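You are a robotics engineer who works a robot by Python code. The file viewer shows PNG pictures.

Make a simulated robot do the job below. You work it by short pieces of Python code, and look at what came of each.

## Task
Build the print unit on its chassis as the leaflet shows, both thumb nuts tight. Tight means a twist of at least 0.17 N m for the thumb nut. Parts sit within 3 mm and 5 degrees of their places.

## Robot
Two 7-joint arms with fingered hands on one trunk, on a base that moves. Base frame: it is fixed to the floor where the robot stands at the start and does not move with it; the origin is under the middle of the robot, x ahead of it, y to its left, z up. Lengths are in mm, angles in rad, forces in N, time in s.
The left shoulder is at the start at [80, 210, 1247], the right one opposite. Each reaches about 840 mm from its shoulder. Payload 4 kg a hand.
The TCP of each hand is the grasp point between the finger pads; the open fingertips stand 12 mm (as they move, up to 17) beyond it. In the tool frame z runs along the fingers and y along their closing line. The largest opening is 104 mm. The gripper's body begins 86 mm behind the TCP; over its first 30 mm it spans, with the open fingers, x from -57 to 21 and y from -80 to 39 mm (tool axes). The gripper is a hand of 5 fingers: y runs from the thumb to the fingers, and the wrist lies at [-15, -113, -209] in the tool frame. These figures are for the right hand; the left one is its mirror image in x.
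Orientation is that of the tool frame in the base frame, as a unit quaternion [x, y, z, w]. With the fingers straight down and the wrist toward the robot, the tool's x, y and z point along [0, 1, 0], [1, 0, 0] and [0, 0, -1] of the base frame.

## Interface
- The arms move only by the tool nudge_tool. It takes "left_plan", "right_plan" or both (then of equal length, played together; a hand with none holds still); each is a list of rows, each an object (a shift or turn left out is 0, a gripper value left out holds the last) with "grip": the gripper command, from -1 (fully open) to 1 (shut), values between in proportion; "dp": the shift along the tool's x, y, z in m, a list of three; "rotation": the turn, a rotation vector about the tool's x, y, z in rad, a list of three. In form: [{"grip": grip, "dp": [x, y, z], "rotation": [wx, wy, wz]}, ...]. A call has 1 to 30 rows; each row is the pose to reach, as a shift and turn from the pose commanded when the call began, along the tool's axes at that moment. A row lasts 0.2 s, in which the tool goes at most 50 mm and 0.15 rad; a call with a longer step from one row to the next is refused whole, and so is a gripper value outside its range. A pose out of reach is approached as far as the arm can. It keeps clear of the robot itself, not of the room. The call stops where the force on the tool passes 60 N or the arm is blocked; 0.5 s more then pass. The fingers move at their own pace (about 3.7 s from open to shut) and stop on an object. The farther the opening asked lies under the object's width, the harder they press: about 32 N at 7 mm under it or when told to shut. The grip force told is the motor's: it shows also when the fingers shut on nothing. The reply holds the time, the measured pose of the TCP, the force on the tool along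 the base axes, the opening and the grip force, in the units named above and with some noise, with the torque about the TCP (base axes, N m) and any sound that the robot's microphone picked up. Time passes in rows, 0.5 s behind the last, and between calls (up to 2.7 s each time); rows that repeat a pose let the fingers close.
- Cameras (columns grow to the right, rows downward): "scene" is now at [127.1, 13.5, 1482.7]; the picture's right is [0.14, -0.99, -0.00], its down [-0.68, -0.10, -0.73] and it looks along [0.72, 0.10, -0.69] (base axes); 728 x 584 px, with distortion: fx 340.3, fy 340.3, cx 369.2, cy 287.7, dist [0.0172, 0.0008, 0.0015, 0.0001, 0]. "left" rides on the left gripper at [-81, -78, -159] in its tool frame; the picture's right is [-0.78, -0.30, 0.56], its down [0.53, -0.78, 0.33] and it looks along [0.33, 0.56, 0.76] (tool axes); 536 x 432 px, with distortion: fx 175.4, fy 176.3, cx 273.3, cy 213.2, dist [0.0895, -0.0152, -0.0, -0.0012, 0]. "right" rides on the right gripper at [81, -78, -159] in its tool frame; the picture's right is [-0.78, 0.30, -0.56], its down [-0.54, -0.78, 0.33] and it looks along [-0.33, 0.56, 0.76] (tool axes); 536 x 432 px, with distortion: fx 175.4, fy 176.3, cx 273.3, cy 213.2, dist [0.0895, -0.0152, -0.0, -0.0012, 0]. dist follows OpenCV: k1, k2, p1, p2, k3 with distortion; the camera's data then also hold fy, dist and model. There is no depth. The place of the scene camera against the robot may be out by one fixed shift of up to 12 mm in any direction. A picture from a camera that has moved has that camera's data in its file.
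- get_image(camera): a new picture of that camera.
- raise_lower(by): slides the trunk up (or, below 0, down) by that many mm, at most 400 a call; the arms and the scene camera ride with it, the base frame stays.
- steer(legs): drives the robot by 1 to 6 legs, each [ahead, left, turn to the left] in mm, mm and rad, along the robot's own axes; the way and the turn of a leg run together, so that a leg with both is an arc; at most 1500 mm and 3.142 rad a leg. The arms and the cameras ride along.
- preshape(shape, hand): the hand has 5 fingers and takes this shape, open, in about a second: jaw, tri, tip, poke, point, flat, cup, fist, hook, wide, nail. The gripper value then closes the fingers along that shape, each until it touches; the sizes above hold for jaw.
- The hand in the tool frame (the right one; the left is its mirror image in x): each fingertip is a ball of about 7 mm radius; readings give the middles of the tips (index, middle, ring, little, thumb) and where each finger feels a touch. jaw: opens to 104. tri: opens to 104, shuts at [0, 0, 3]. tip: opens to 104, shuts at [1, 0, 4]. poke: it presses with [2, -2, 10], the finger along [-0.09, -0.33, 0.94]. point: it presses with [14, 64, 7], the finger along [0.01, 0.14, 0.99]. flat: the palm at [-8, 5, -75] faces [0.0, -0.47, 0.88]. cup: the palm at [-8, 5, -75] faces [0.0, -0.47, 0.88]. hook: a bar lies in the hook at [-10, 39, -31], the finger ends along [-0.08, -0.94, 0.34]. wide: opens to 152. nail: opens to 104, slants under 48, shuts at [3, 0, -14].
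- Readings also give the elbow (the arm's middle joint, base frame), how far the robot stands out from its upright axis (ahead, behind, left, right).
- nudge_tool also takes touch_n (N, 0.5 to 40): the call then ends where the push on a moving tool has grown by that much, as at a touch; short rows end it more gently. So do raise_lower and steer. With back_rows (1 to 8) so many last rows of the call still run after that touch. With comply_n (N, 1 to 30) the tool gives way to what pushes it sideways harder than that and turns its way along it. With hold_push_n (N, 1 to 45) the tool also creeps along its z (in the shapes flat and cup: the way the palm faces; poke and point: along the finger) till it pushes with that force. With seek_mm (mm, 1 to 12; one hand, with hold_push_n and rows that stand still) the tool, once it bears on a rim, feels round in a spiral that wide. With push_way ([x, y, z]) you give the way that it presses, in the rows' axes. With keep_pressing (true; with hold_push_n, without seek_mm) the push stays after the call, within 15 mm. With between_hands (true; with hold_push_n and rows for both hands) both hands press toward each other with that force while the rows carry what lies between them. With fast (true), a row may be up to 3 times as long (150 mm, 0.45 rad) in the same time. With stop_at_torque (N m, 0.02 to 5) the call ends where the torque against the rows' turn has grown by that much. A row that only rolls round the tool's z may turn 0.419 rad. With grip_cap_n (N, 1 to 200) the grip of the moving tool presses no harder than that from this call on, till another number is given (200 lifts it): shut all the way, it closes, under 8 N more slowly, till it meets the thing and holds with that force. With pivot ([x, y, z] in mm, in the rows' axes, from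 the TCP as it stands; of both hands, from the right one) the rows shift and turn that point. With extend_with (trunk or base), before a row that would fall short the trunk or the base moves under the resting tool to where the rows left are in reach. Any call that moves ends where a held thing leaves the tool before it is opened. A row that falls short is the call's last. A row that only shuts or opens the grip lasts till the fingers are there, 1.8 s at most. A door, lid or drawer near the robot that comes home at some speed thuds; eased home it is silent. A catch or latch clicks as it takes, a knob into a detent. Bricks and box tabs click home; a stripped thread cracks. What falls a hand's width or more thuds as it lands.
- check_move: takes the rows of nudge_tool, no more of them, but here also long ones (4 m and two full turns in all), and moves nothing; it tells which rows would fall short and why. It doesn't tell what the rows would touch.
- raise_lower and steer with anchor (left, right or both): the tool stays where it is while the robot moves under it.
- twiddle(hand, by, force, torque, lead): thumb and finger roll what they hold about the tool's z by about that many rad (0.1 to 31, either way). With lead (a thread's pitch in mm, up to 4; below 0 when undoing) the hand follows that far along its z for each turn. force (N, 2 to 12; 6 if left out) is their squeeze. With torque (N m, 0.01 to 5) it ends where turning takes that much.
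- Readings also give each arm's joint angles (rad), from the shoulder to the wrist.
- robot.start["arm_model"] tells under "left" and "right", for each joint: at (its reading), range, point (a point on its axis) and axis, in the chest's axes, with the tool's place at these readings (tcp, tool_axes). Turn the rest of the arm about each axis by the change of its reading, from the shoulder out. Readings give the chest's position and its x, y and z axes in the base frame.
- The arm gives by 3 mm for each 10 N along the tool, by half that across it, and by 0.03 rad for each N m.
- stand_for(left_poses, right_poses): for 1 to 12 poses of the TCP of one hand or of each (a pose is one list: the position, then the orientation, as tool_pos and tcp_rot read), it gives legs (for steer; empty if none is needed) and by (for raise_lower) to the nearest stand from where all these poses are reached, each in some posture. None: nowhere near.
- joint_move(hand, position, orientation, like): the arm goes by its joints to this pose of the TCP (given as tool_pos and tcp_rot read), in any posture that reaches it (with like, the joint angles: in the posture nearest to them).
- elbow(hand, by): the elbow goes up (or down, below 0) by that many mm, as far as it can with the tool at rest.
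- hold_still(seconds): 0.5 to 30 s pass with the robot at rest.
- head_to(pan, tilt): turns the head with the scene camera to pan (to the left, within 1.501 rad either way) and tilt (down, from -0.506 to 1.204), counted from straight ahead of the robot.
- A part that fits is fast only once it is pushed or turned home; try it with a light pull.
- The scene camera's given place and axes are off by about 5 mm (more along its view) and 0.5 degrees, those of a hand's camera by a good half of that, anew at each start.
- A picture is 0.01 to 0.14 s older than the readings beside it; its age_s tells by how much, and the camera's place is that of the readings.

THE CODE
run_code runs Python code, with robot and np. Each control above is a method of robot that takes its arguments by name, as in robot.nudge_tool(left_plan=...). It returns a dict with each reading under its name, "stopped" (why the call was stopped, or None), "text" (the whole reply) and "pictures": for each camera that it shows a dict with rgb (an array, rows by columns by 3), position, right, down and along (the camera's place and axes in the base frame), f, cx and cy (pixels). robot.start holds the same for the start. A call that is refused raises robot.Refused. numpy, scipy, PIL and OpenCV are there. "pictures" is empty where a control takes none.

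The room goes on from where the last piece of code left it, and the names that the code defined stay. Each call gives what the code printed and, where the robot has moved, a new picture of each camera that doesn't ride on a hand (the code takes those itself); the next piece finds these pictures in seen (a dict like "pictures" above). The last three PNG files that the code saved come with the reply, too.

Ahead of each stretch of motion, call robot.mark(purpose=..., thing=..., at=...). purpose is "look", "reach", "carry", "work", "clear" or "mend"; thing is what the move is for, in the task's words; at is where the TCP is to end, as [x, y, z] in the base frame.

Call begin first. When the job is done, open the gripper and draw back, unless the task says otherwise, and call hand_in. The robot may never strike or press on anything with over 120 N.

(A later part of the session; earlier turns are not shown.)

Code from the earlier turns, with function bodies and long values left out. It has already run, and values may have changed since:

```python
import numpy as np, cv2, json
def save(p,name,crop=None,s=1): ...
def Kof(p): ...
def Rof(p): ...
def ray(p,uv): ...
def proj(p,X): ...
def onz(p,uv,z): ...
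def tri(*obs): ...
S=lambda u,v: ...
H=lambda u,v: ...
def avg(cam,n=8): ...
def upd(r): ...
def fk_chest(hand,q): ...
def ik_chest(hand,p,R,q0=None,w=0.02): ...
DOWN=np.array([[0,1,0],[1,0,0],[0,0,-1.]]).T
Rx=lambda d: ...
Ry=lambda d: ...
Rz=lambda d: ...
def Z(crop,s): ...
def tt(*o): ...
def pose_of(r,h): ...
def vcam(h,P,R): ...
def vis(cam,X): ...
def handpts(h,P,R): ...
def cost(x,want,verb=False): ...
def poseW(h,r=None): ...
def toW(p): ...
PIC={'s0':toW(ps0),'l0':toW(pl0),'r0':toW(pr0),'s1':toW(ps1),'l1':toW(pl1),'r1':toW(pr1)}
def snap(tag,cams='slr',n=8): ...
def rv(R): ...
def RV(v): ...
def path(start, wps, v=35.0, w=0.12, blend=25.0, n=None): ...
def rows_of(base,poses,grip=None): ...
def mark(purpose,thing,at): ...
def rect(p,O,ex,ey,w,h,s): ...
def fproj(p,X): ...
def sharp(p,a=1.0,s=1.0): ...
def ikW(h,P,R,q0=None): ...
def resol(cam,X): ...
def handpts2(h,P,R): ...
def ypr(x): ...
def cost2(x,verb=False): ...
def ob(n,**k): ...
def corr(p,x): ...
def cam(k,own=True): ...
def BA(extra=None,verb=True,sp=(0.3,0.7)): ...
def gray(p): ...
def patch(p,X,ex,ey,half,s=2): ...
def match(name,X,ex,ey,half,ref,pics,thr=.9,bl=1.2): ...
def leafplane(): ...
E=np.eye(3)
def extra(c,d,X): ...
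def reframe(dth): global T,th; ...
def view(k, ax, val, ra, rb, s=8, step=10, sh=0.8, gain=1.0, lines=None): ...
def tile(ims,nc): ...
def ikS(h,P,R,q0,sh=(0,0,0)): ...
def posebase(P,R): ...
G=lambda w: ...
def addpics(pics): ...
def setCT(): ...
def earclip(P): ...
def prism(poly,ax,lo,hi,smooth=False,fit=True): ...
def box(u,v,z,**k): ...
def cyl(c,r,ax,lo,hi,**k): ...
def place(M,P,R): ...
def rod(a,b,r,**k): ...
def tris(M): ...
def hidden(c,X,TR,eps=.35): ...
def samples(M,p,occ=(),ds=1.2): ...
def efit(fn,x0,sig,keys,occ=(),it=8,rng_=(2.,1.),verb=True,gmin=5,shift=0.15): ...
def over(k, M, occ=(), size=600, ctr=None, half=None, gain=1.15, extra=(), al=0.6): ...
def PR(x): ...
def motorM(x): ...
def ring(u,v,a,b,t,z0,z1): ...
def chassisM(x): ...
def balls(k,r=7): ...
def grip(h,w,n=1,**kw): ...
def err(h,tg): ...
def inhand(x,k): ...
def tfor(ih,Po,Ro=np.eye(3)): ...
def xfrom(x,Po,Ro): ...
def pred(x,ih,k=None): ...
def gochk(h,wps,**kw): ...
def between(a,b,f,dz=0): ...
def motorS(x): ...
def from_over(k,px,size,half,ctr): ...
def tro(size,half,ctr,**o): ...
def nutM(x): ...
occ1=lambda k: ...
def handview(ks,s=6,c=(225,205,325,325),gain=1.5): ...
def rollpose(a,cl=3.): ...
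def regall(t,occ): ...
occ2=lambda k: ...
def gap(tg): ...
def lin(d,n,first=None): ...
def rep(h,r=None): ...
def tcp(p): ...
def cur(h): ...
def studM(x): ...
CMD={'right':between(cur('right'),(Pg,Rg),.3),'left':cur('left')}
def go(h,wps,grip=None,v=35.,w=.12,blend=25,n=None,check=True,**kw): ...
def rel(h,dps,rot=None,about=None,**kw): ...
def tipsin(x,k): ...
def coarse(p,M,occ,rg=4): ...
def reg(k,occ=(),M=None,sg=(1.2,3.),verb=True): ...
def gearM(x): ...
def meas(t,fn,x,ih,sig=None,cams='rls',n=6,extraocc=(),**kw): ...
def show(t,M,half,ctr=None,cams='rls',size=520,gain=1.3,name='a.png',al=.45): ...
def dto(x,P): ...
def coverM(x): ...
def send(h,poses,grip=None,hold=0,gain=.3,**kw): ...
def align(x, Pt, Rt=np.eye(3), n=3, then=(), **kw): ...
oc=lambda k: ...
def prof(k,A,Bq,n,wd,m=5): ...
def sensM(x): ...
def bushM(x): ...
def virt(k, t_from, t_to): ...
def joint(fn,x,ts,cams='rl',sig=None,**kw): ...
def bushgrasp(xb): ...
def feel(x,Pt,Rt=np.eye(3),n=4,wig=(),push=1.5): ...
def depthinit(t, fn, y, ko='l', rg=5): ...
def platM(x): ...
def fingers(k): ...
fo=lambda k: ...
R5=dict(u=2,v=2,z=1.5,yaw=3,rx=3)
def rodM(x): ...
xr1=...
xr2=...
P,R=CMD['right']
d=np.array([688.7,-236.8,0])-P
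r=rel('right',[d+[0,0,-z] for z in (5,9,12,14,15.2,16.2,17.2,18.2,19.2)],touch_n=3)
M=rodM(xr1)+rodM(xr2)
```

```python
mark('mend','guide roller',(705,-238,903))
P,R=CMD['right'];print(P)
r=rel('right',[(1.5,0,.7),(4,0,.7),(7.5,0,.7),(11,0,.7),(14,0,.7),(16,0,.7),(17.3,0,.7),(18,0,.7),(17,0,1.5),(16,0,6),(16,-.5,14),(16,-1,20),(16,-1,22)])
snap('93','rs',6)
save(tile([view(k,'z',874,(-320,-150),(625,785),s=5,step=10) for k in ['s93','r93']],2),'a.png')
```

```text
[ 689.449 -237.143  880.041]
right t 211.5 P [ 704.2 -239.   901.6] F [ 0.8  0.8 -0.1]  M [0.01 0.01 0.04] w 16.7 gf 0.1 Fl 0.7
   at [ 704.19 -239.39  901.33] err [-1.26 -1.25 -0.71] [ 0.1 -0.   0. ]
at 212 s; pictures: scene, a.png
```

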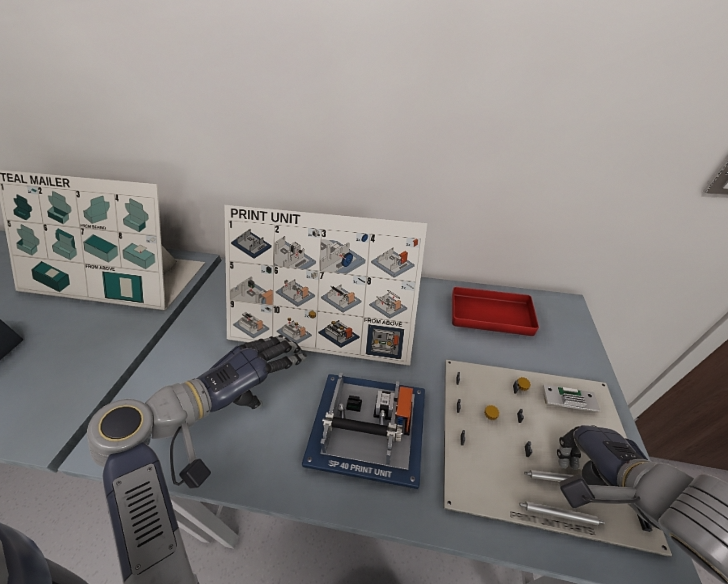

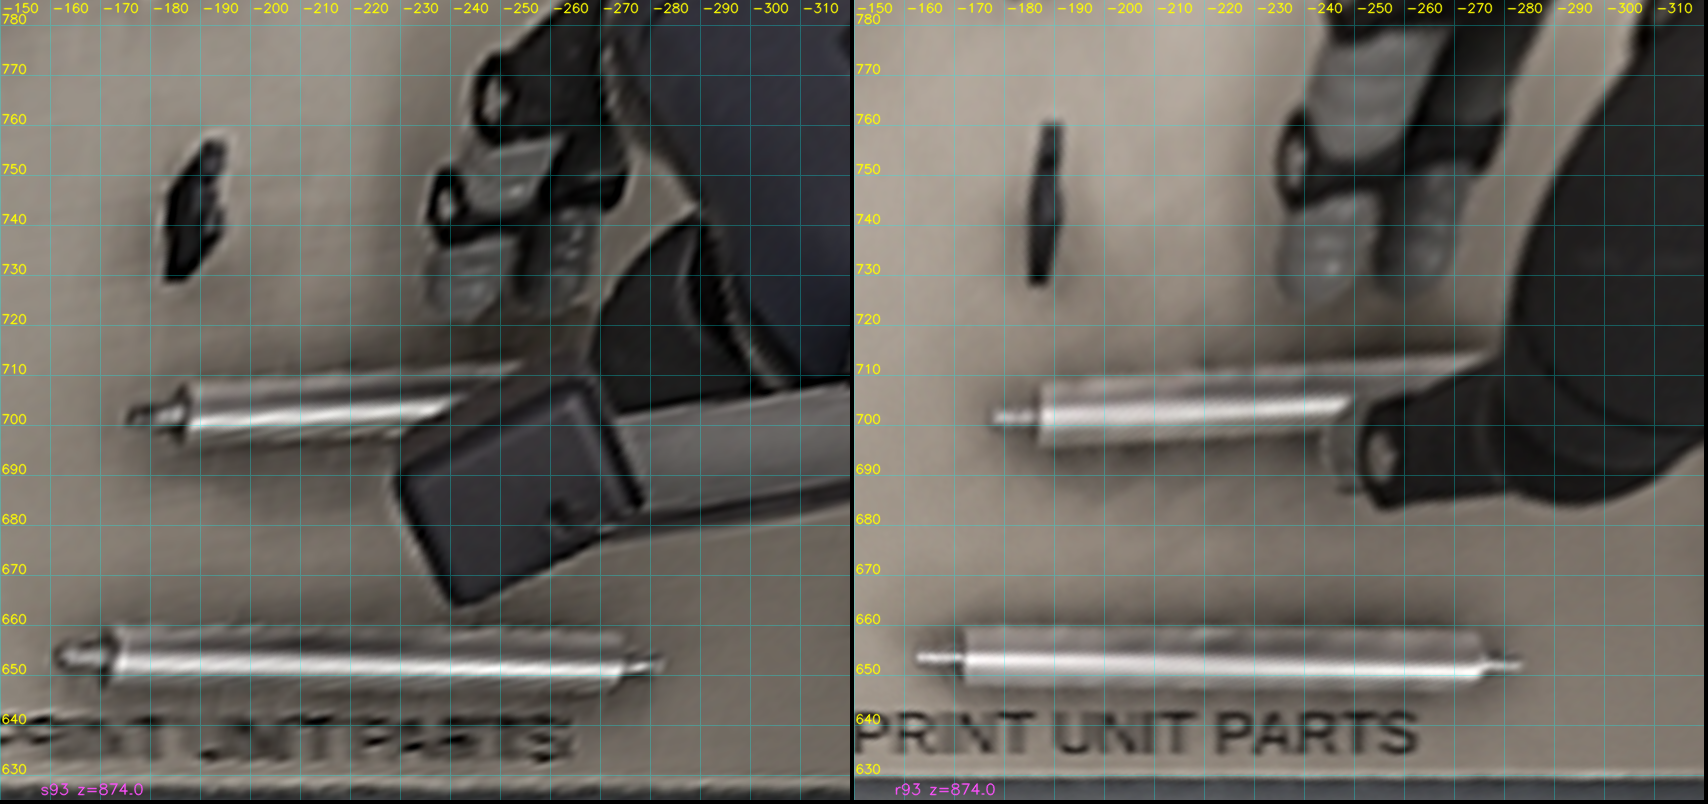

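```python
xr1=dict(xr1,u=706.0,v=-236.6,yaw=4.2,z=874.0);xr2=dict(xr2,u=653.5,v=-222.0,z=874.0)
mark('reach','guide roller',(706,-239.5,868))
r=upd(robot.preshape(shape='nail',hand='right'));rep('right');print(r['right_fingertips'])
r=grip('right',22,2);print(r['right_fingertips'])
snap('94','rs',6)
M=rodM(xr1)+rodM(xr2)
save(tile([over(k,M,occ=fo,size=800,half=70,ctr=(700,-230,895),gain=1.3,al=.45) for k in ['r94','s94']],2),'a.png')
tipsin(xr1,'r94');
```

```text
right t 212.4 P [ 704.7 -239.   901.3] F [-0.6 -0.2 -0.7]  M [-0.   -0.01  0.  ] w 91.5 gf 0.0 Fl 0.5
[[0.2, 56.8, 1.9], [-9.0, -5.1, -42.5], [-25.0, -7.1, -55.2], [-36.4, -8.1, -61.8], [-0.1, -58.2, 2.0]]
right t 214.9 P [ 704.7 -239.   901.3] F [ 0.6 -0.9 -0.1] mean [ 0.2 -0.   0. ] M [-0.02 -0.    0.  ] w 22.6 gf 0.0 Fl 1.2
   tips [1.8, 17.6, -13.4] [2.4, -18.5, -15.7]
[[1.8, 17.6, -13.4], [-8.9, -3.5, -46.3], [-25.0, -7.1, -55.2], [-37.4, -7.7, -61.3], [2.4, -18.5, -15.7]]
tips in part [16.  -1.7 40. ] [-20.1   0.1  42.4] mid [-2.  -0.8 41.2]
at 215 s; pictures: scene, a.png
```

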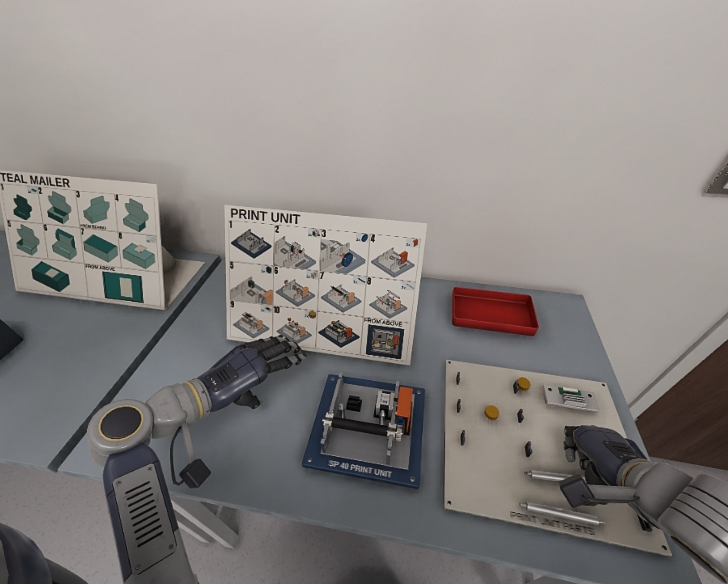

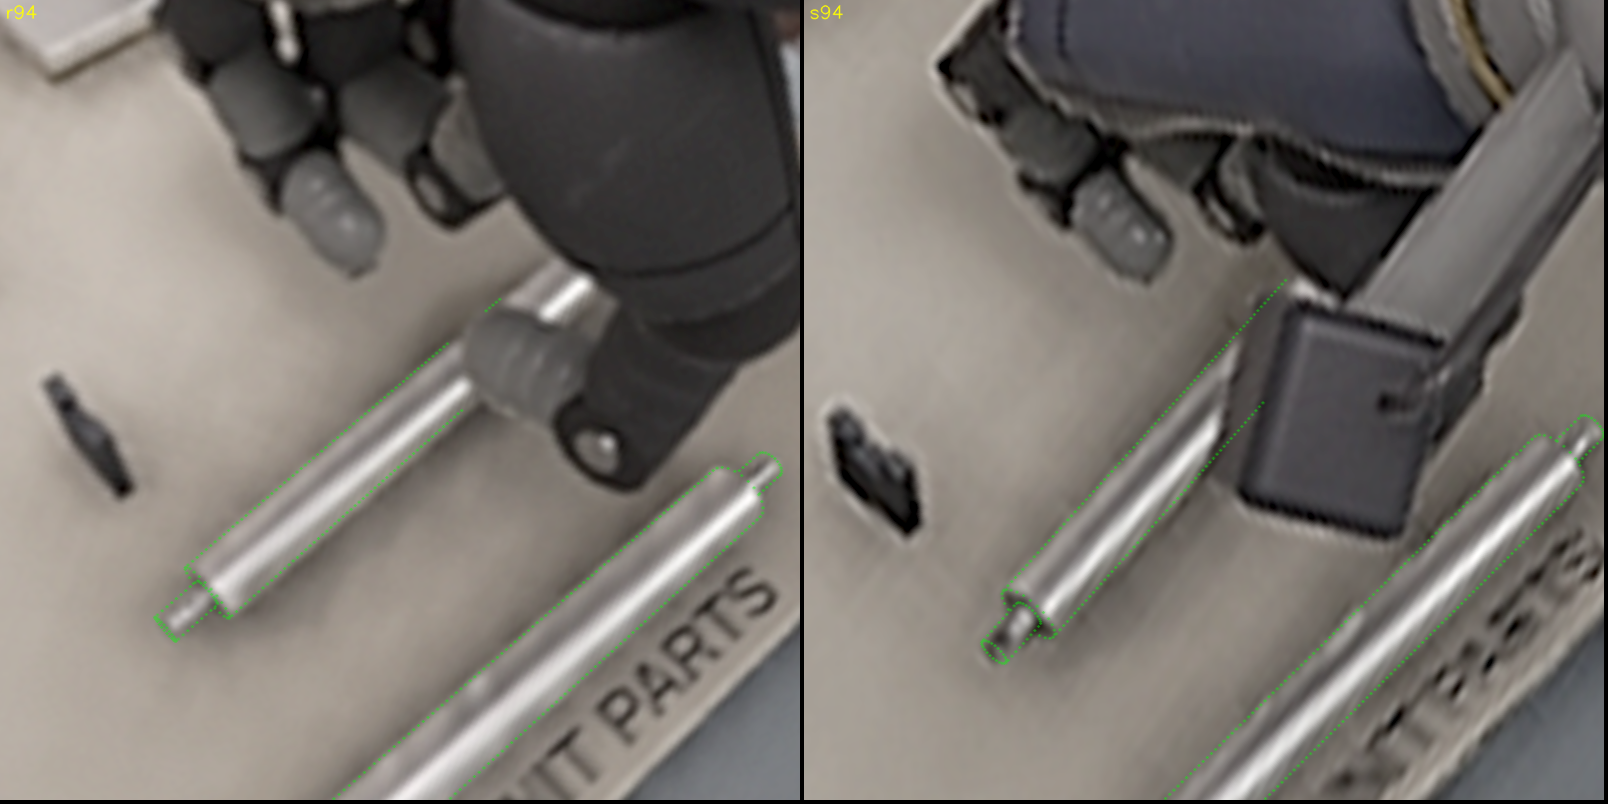

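```python
P,R=tcp('r94');c=cam('r94')['position']
def ray_over(k,px,size,half,ctr):
    p=cam(k);ctr=np.array(ctr,float);z=ctr-p['position'];z/=np.linalg.norm(z);x=np.cross(z,E[2]);x/=np.linalg.norm(x);y=np.cross(z,x);s=size/2/half
    X=ctr+x*(px[0]-size/2)/s+y*(px[1]-size/2)/s;d=X-p['position'];return p['position'],d/np.linalg.norm(d)
for nm,px,xs in(('IP',(600,450),(4,7,10,13)),('thumbtip',(505,352),(0,2.4,5)),('DIP',(258,178),(7,10,13)),('idx',(348,238),(0,1.8,4))):
    o,d=ray_over('r94',px,800,70,(700,-230,895));o=R.T@(o-P);d=R.T@d
    print(nm,[(o+d*(x-o[0])/d[0]).round(1) for x in xs])
save(handview(['r92','r93','r94'],s=6,c=(215,205,335,335)),'a.png')
```

```text
IP [array([  4. , -40.8, -15.8]), array([  7. , -42.3, -21.3]), array([ 10. , -43.8, -26.9]), array([ 13. , -45.3, -32.4])]
thumbtip [array([  0. , -18. , -13.5]), array([  2.4, -19.8, -17.8]), array([  5. , -21.8, -22.5])]
DIP [array([  7. ,  33.7, -18.9]), array([ 10. ,  29.1, -24.6]), array([ 13. ,  24.5, -30.2])]
idx [array([-0. , 19.3, -9.8]), array([  1.8,  17.1, -13.1]), array([  4. ,  14.4, -17.2])]
at 215 s; pictures: none, as the robot has not moved
```

```python
P,R=CMD['right'];print(P)
R1=Rz(4.2)@DOWN
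tgt=np.array([709.2,-238.4,0])
ps=[between((P,R),(tgt+[0,0,882],R1),f) for f in (.25,.62,1)]+[(tgt+[0,0,z],R1) for z in (876,871,868)]
r=send('right',ps)
snap('95','rs',6)
M=rodM(xr1)+rodM(xr2)
save(tile([over(k,M,occ=fo,size=800,half=70,ctr=(695,-230,880),gain=1.3,al=.45) for k in ['r95','s95']],2),'a.png')
tipsin(xr1,'r95');
```

```text
[ 705.071 -238.518  901.828]
right t 216.5 P [ 708.6 -239.6  868.4] F [ 0.2  0.6 -1.1]  M [-0.02 -0.   -0.02] w 22.6 gf 0.0 Fl 0.3
   at [ 708.64 -239.14  868.01] err [-0.56 -0.74  0.01] [-0.2 -0.1  0.1]
tips in part [20.4  0.8  7.3] [-16.    0.2   9.3] mid [2.2 0.5 8.3]
at 217 s; pictures: scene, a.png
```

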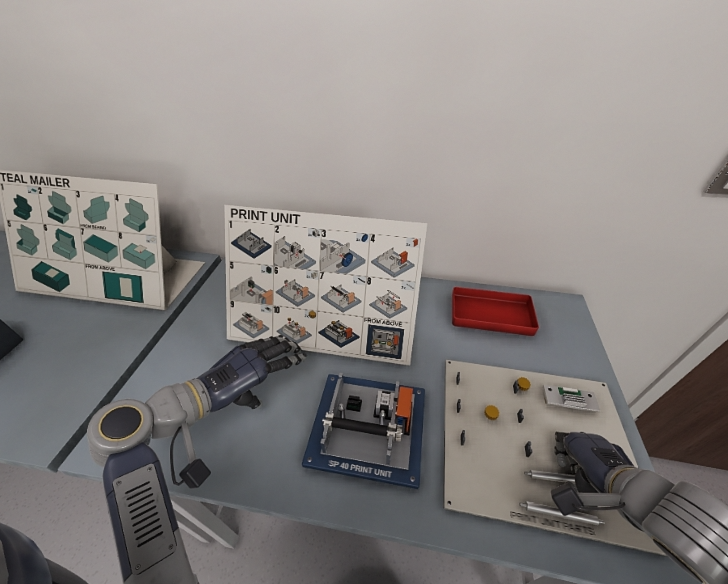

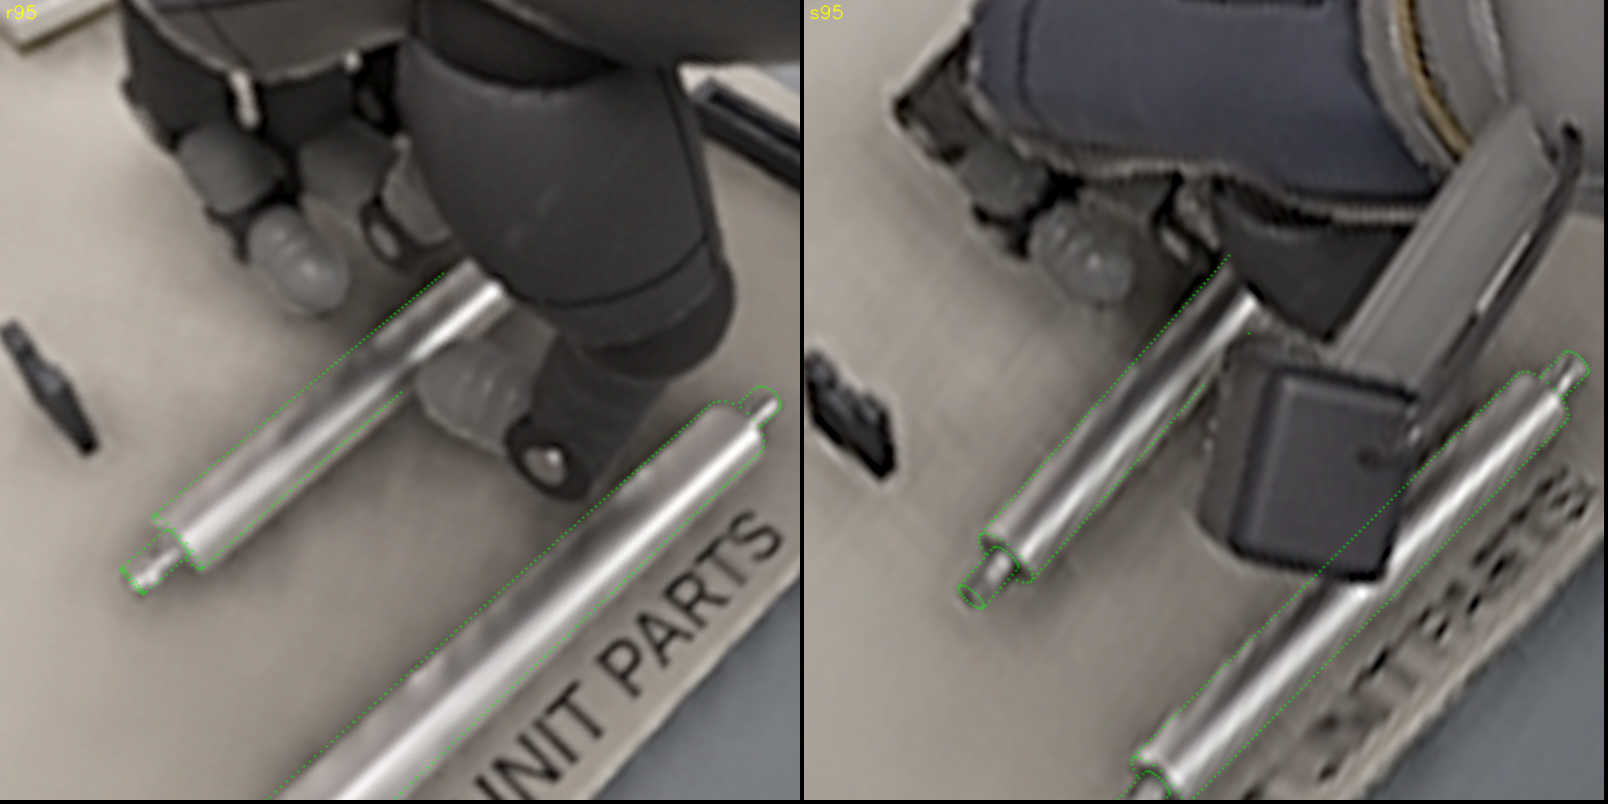

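```python
r=rel('right',[(0,0,-2),(0,0,-3)],hold=4,hold_push_n=3);print(r['right_fingertips'])
snap('96','r',6)
save(tile([over(k,M,occ=fo,size=800,half=60,ctr=(695,-230,880),gain=1.3,al=.45) for k in ['r96']],1),'a.png')
tipsin(xr1,'r96');
```

```text
right t 218.2 P [ 708.7 -239.2  860.6] F [0.4 0.1 4.2] mean [0.3 0.1 1.5] M [-0.    0.02  0.  ] w 23.0 gf 0.1 Fl 0.6
   | right_touch: [[5.7, 14.2, -5.8], -, -, -, [2.5, -19.1, -7.0]]
   at [ 708.7  -238.8   860.35] err [-0.33 -0.18 -4.66] [-0.1 -0.1  0. ]
[[3.0, 17.9, -13.7], [-8.9, -3.5, -46.3], [-25.0, -7.1, -55.2], [-37.4, -7.7, -61.3], [2.4, -18.5, -15.7]]
tips in part [20.4  1.1 -0.2] [-16.    0.5   1.7] mid [2.2 0.8 0.8]
at 218 s; pictures: scene, a.png
```

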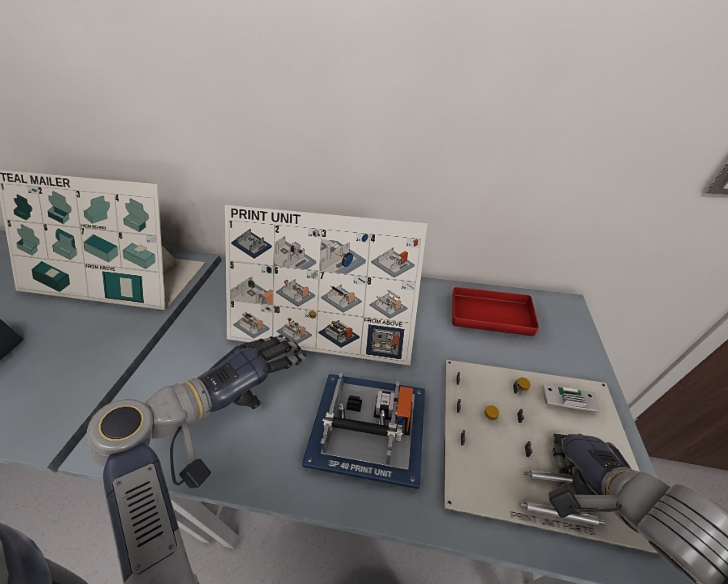

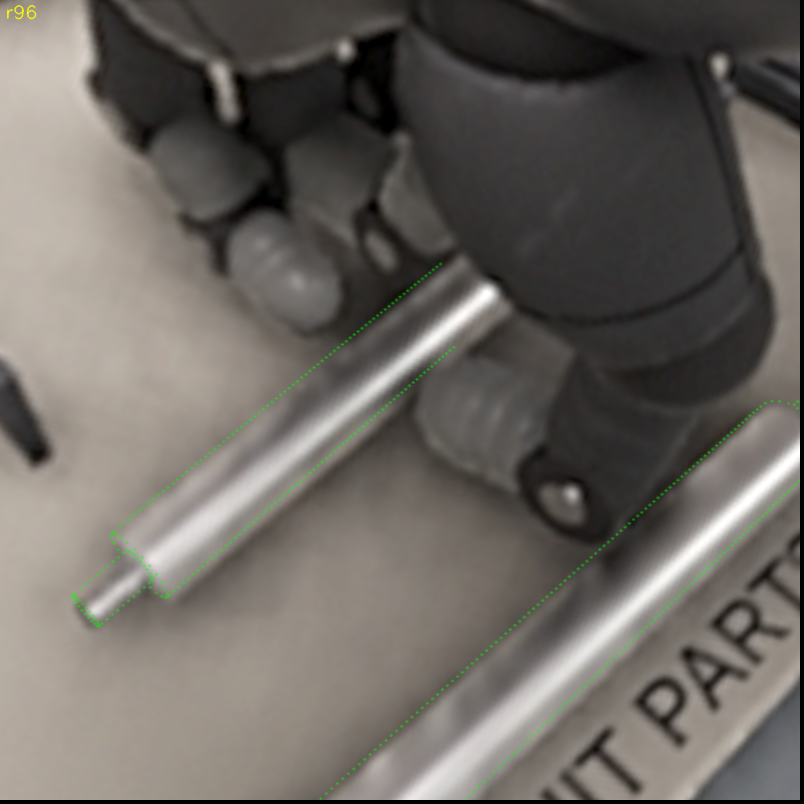

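```python
r=rel('right',[(0,0,0)],grip=1.0,hold=9,hold_push_n=3,grip_cap_n=6);print(r['right_fingertips'])
snap('97','r',6)
save(tile([over(k,M,occ=fo,size=800,half=60,ctr=(695,-230,880),gain=1.3,al=.45) for k in ['r97']],1),'a.png')
tipsin(xr1,'r97');
```

```text
right t 221.2 P [ 708.8 -239.2  860.9] F [0.4 0.3 2.6] mean [0.6 0.2 2.9] M [-0.02 -0.02 -0.01] w 8.0 gf 5.8 Fl 1.1
   | right_touch: [[5.0, 7.2, -11.5], -, -, -, [2.0, -6.6, -13.8]]
   at [ 708.84 -238.75  860.66] err [0.15 0.05 0.32] [-0.  0. -0.]
[[3.8, 9.8, -13.3], [-9.8, -2.0, -59.6], [-24.1, -5.2, -64.7], [-37.6, -6.1, -70.4], [2.1, -12.7, -15.9]]
tips in part [12.5  1.9 -0.3] [-10.    0.2   2.3] mid [1.3 1.1 1. ]
at 221 s; pictures: scene, a.png
```

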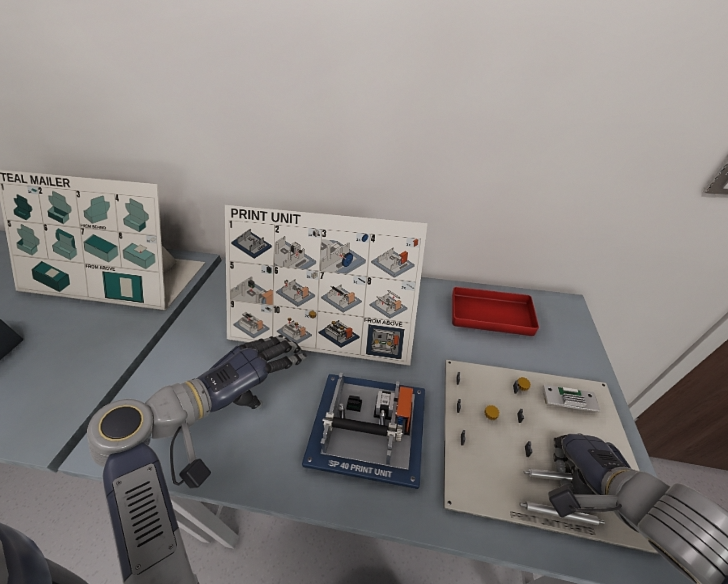

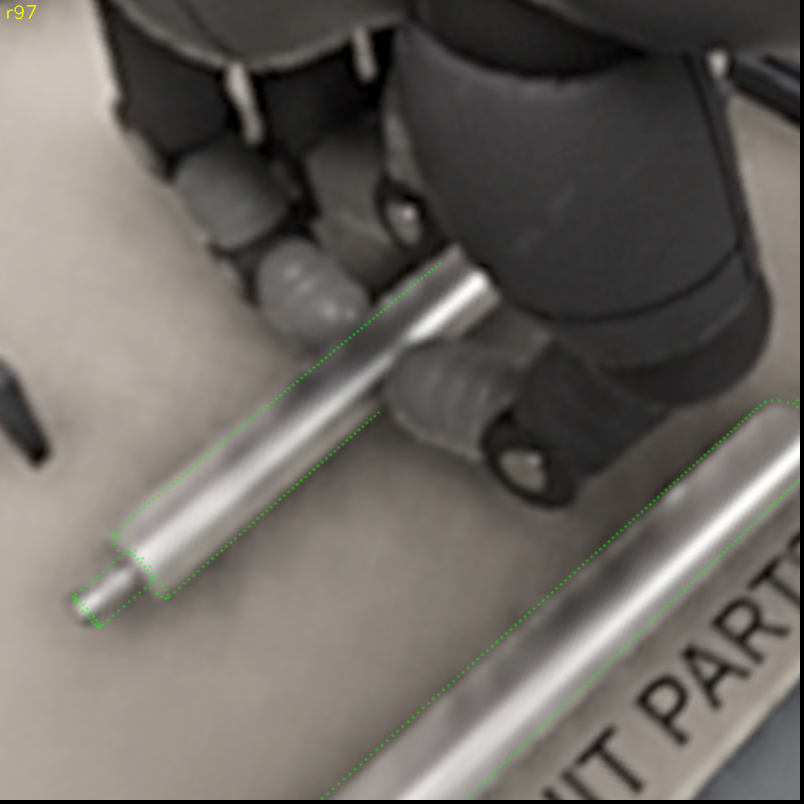

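```python
ihr=(np.array([2.0,-0.5,-12.7]),DOWN.T@np.eye(3))
tg=tfor(ihr,(798.3,102.9,909.5));print(tg)
mark('carry','guide roller',tg[0])
r=rel('right',[(0,0,2),(0,0,6),(0,0,11),(0,0,14)]);print(r['right_fingertips'])
snap('98','rs',6)
y=pred(xr1,ihr,'r98')
M=rodM(y)+rodM(xr2)
save(tile([over(k,M,occ=fo,size=800,half=70,ctr=(695,-230,885),gain=1.3,al=.45) for k in ['r98','s98']],2),'a.png')
```

```text
(array([798.8, 100.9, 896.8]), array([[ 0.,  1.,  0.],
       [ 1.,  0.,  0.],
       [ 0.,  0., -1.]]))
right t 222.3 P [ 708.9 -239.1  873.5] F [ 0.3 -0.2 -0.4]  M [-0.01  0.   -0.03] w 6.8 gf 6.0 Fl 0.5
   | right_touch: [[4.4, 3.5, -14.6], -, -, -, [2.1, -6.8, -13.8]]
   at [ 709.14 -238.78  873.78] err [ 0.29 -0.04 -0.89] [ 0.  0. -0.]
[[3.8, 8.9, -13.8], [-9.0, -1.4, -58.0], [-24.8, -3.9, -65.8], [-37.6, -6.1, -70.4], [2.0, -12.7, -14.5]]
pred u=708.69 v=-236.47 z=886.75 yaw=4.17 rx=-0.16 ry=-0.06
at 222 s; pictures: scene, a.png
```

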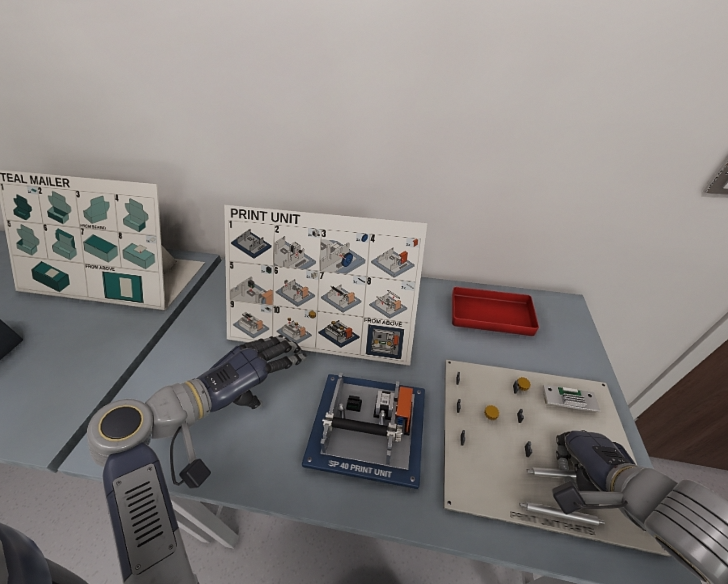

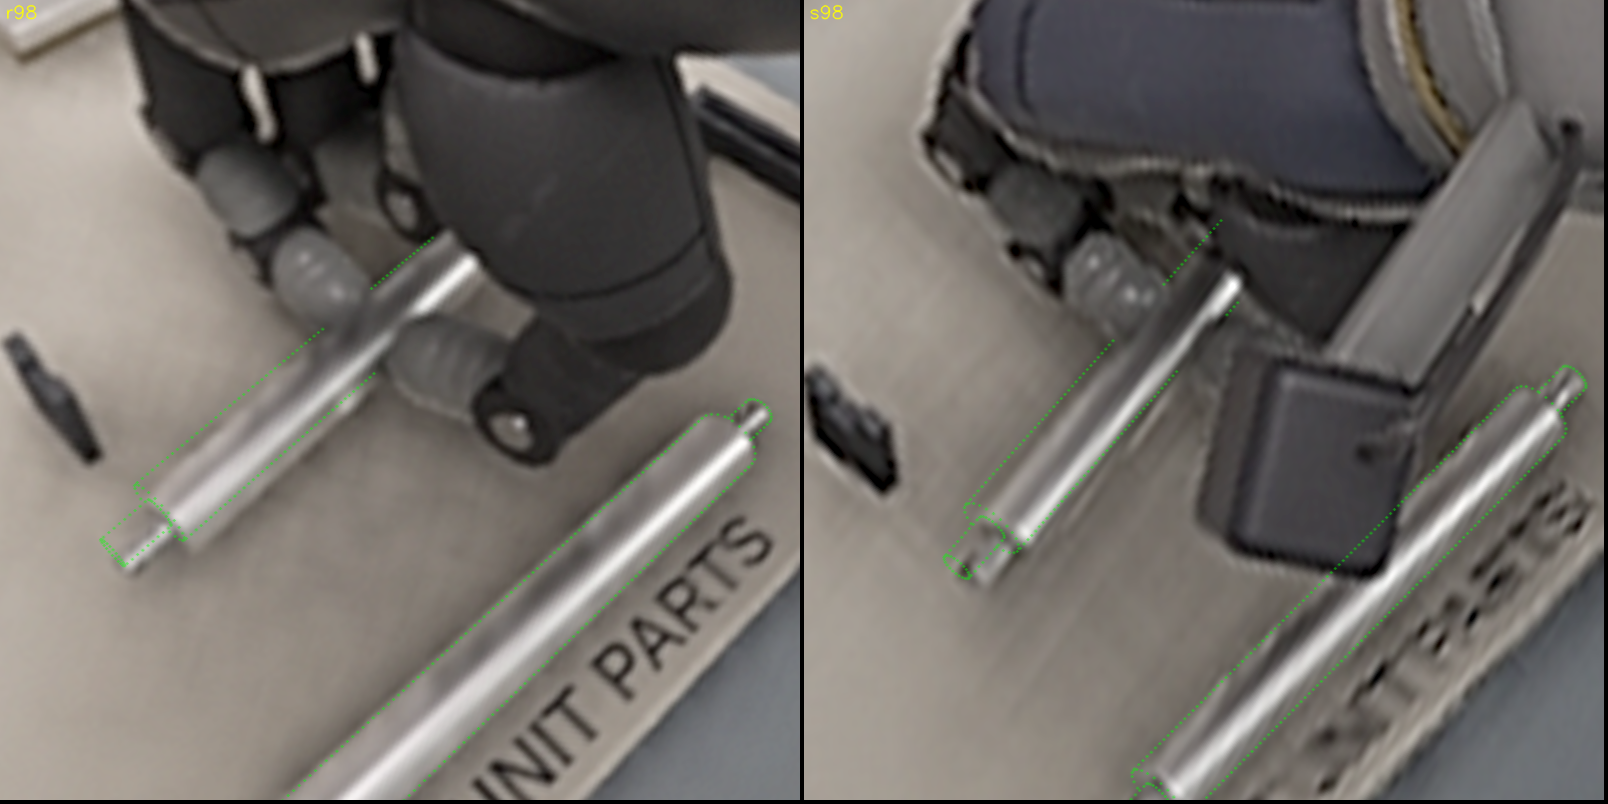

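```python
R1=Rz(1)@DOWN
r=go('right',[(np.array([716,-232,910.]),CMD['right'][1]),(np.array([770,-110,945.]),R1)],v=24);print(r['right_fingertips'])
snap('99','rsl',6)
y=pred(xr1,ihr,'r99')
M=rodM(y)
save(tile([over(k,M,occ=fo,size=650,half=70,gain=1.3,al=.45) for k in ['r99','s99','l99']],3),'a.png')
save(handview(['r97','r98','r99'],s=5,c=(190,205,320,325)),'b.png')
```

```text
right t 224.9 P [ 771.2 -111.8  946.7] F [-0.8  0.6 -0.1]  M [ 0.    0.   -0.03] w 6.8 gf 6.3 Fl 1.4
   | right_touch: [[4.0, 3.6, -13.6], -, -, -, [2.7, -7.4, -13.6]]
   at [ 771.12 -111.61  946.19] err [ 1.12 -1.61  1.19] [ 0.  -0.1  0. ]
[[3.8, 8.9, -13.8], [-9.0, -1.4, -58.0], [-24.8, -3.9, -65.8], [-37.6, -6.1, -70.4], [2.0, -12.7, -14.5]]
pred u=770.44 v=-109.42 z=958.38 yaw=1.07 rx=0.02 ry=-0.03
at 225 s; pictures: scene, a.png, b.png
```

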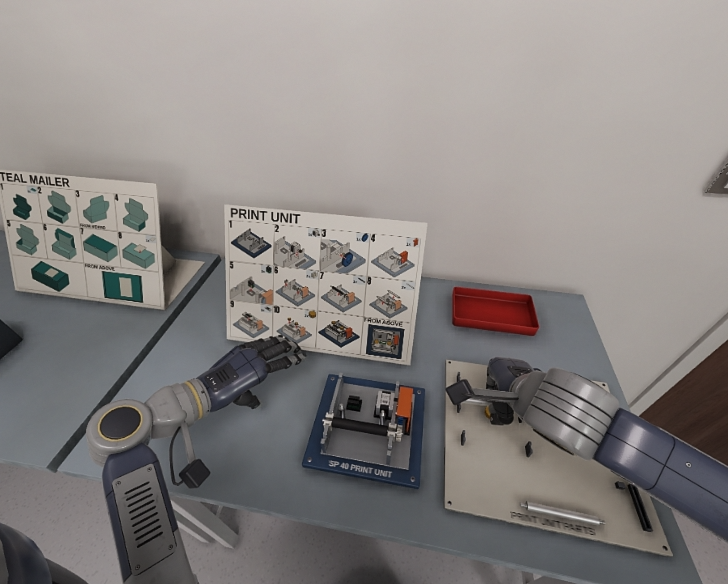

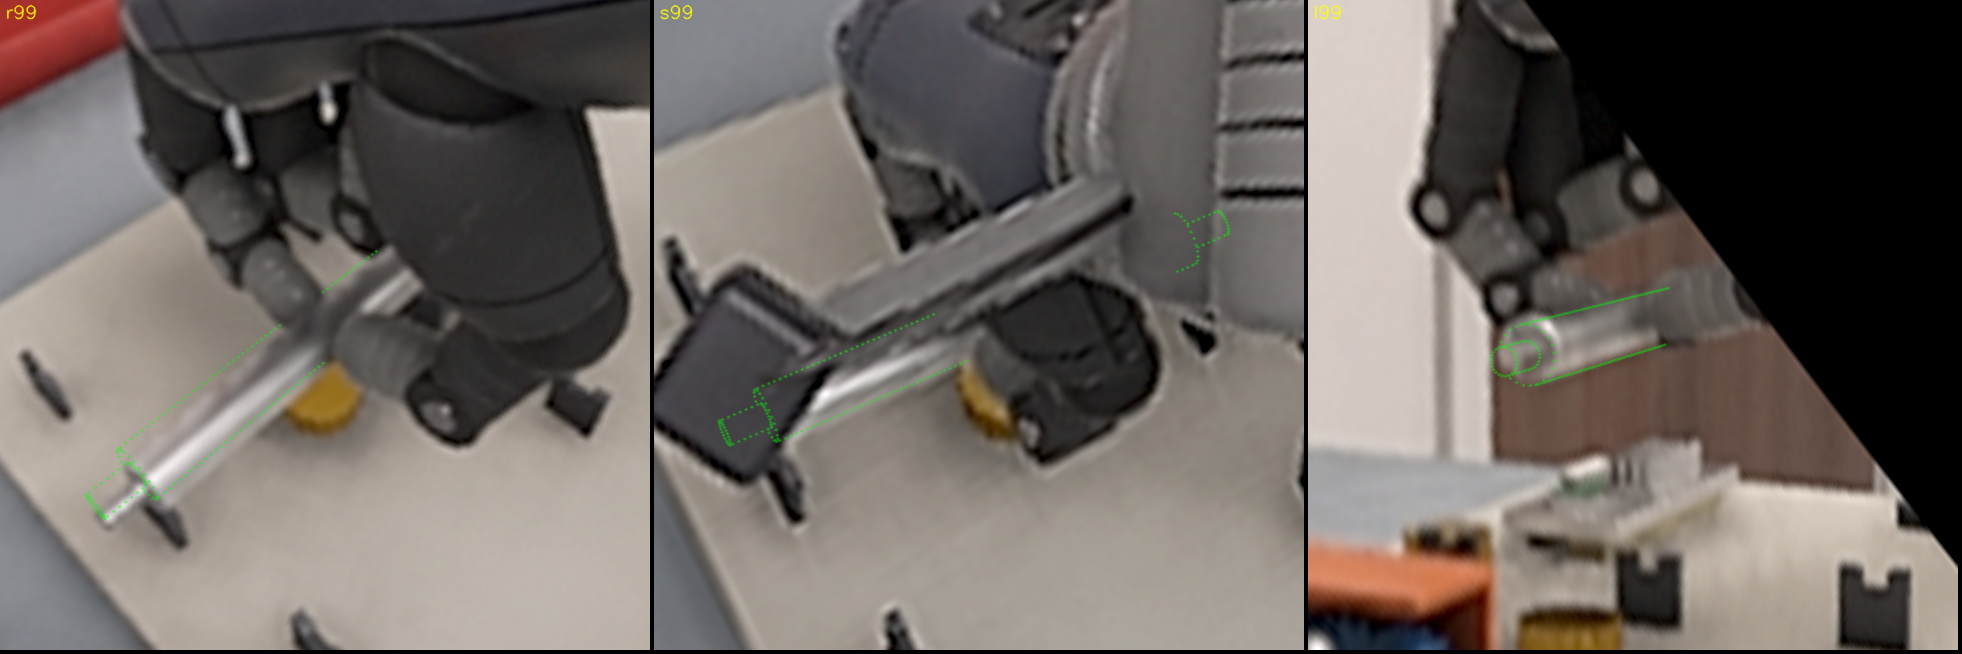

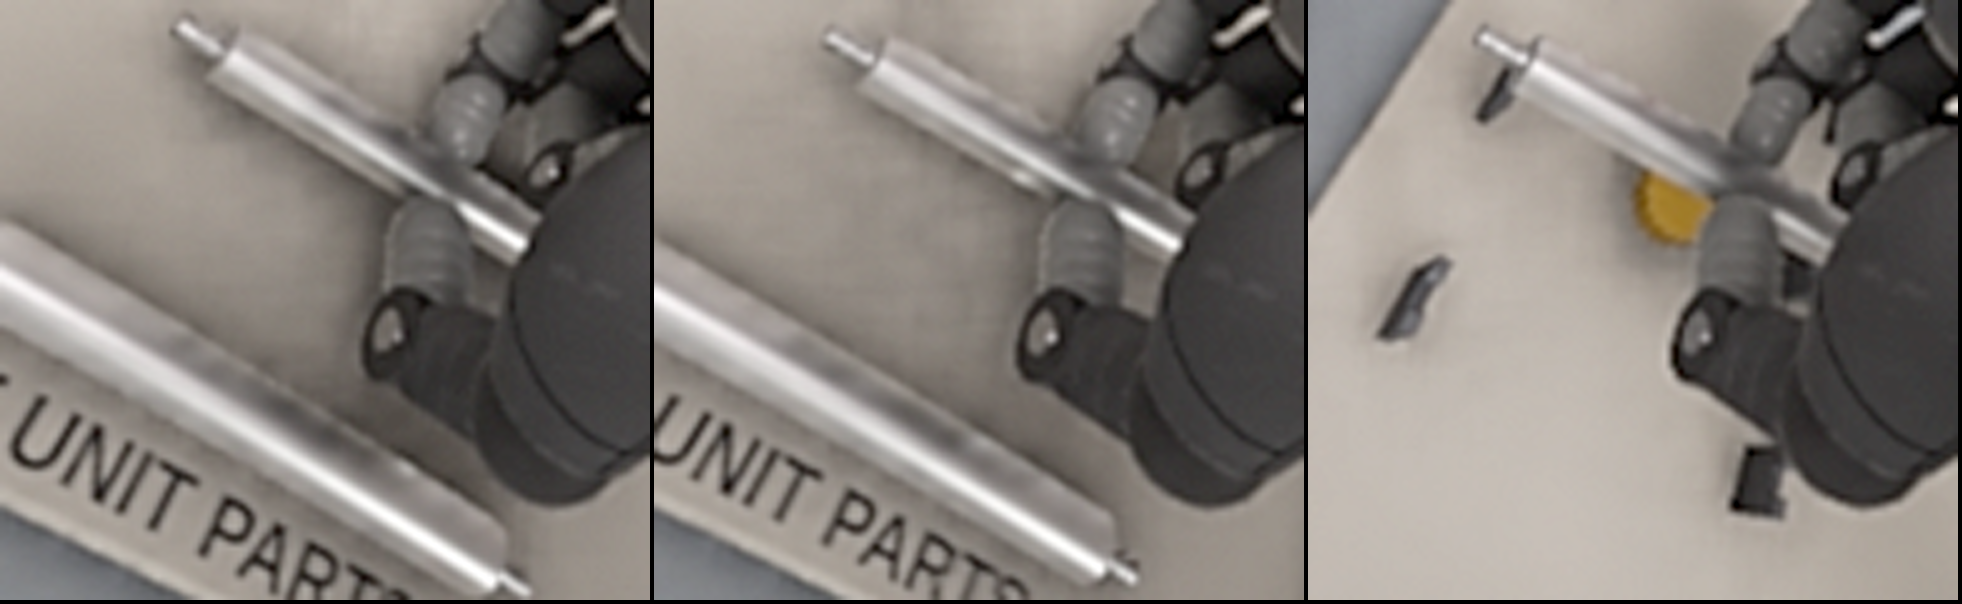

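```python
ihr=(np.array([2.0,-1.6,-13.5]),DOWN.T@Rz(1.8))
tg=tfor(ihr,(798.3,102.9,923));print(tg[0],gap(tg),gap((tg[0]-[0,0,14],tg[1])),gap((tg[0]+[0,0,40],tg[1])))
r=go('right',[(np.array([798,20,948.]),tg[1]),(tg[0]+[0,-3,36],tg[1]),tg],v=24,blend=20);print(r['right_fingertips'])
y=meas('100',rodM,xr1,ihr,R5,cams='rl',rng_=(2.5,1.5))
show('100',rodM(y),75,cams='rl',size=950)
```

```text
[799.836 100.851 909.5  ] [42, 129, 108, 98, 98, 138] [35, 123, 105, 97, 96, 138] [69, 152, 120, 110, 109, 146]
right t 228.3 P [797.8 100.7 909.6] F [-0.   0.6 -1.3]  M [ 0.04 -0.   -0.03] w 6.7 gf 6.3 Fl 0.9
   | right_touch: [[3.6, 3.4, -13.6], -, -, -, [3.2, -7.8, -13.5]]
   at [798.4  100.57 909.5 ] err [-1.43 -0.28 -0.  ] [ 0.3 -0.2  0.1]
[[3.8, 8.9, -13.8], [-9.0, -1.4, -58.0], [-24.8, -3.9, -65.8], [-37.6, -6.1, -70.4], [2.9, -13.0, -14.9]]
reg r100 [ 0.22 -0.53 -1.19]; reg l100 [-0.28  0.19 -1.06]; pred u=797.72 v=101.75 z=921.79 yaw=0.04 rx=0.54 ry=-0.16
u=797.06(0.27) v=102.84(0.21) z=921.17(0.34) yaw=0.41(0.25) rx=0.33(0.31)
at 228 s; pictures: scene, a.png
```

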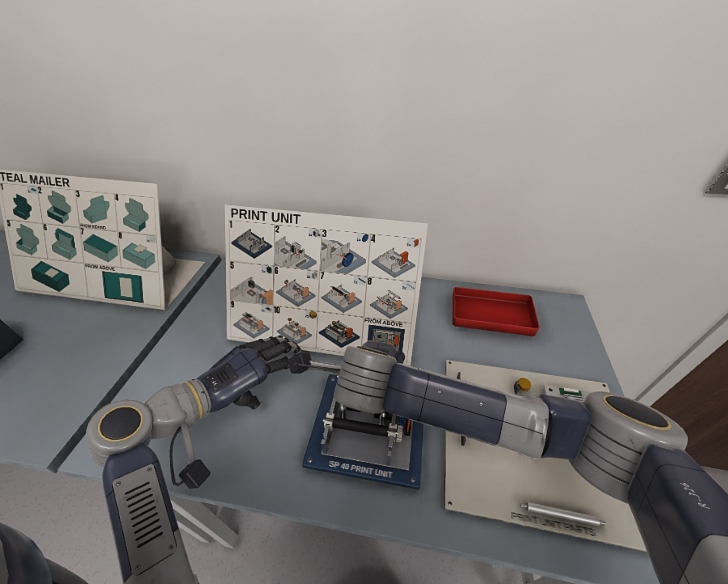

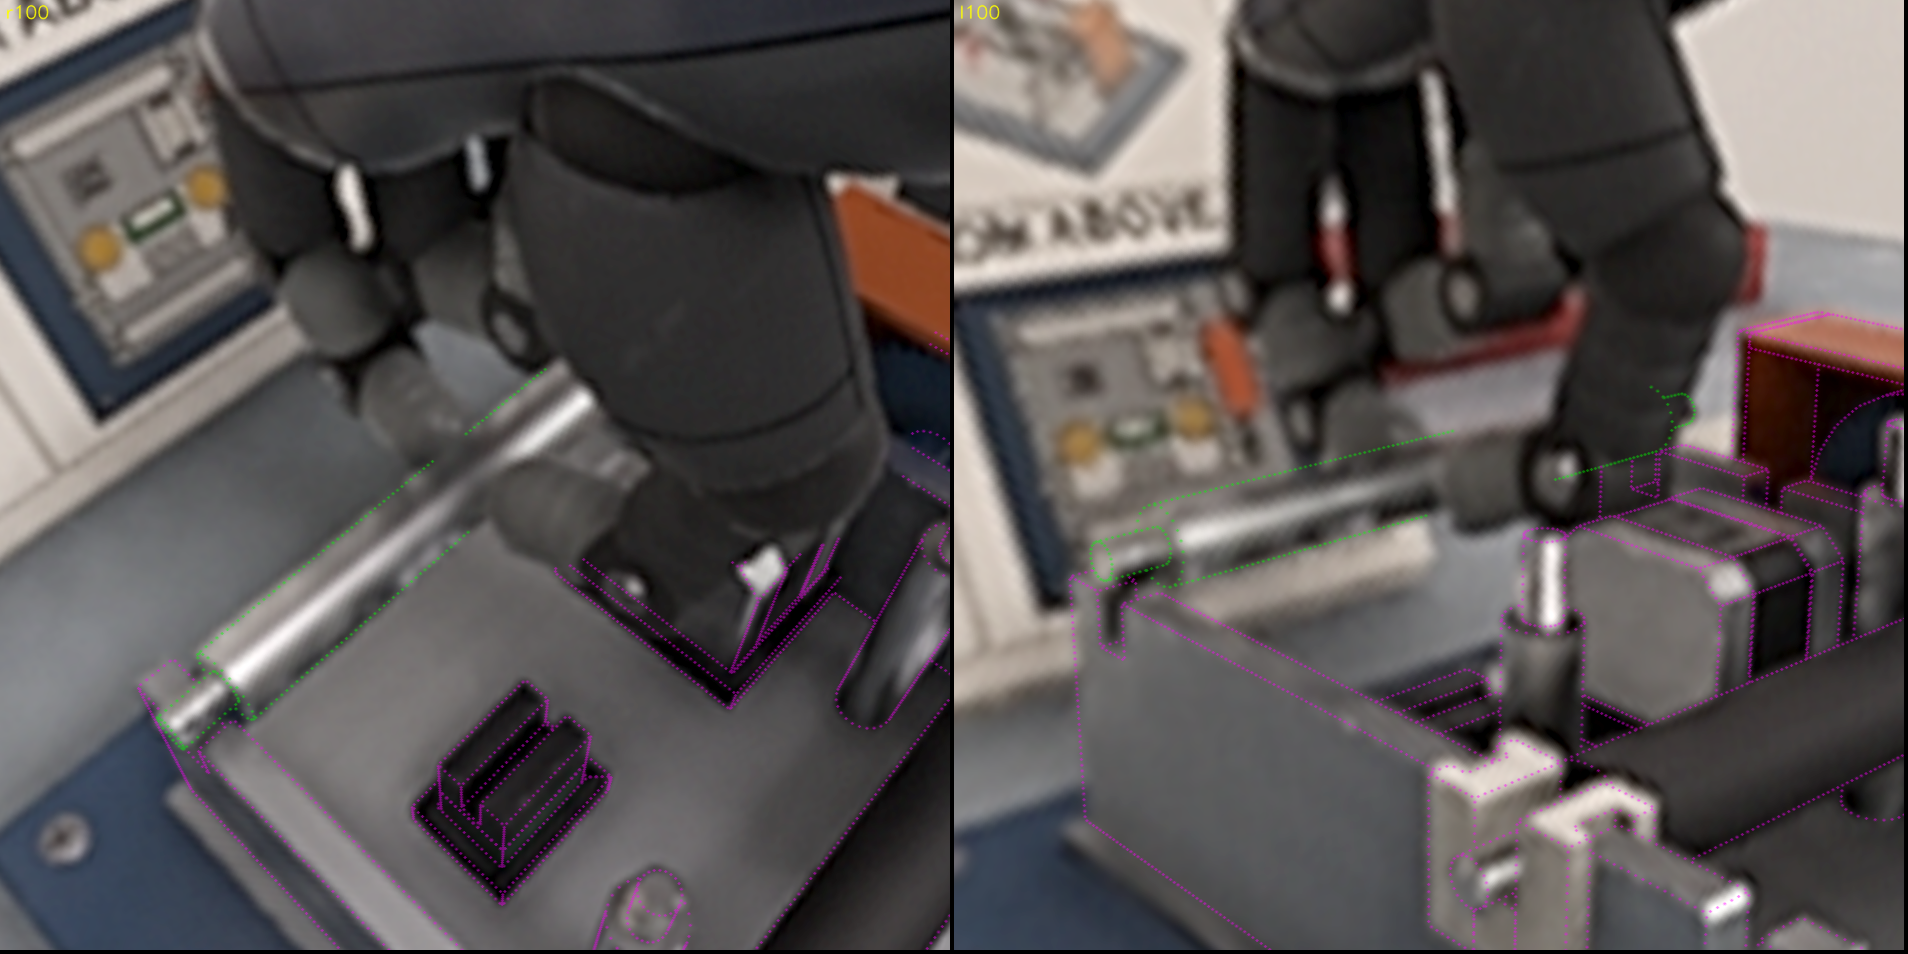

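```python
yr=y
show('100',rodM(y),22,ctr=(797,150,917),cams='rl',size=900,al=.35)
ihr=tipsin(y,'r100');print(ihr[0])
```

```text
tips in part [11.2  0.3  0.9] [-10.7   0.2   2. ] mid [0.3 0.3 1.5]
[  3.064  -2.297 -12.87 ]
at 228 s; pictures: a.png
```

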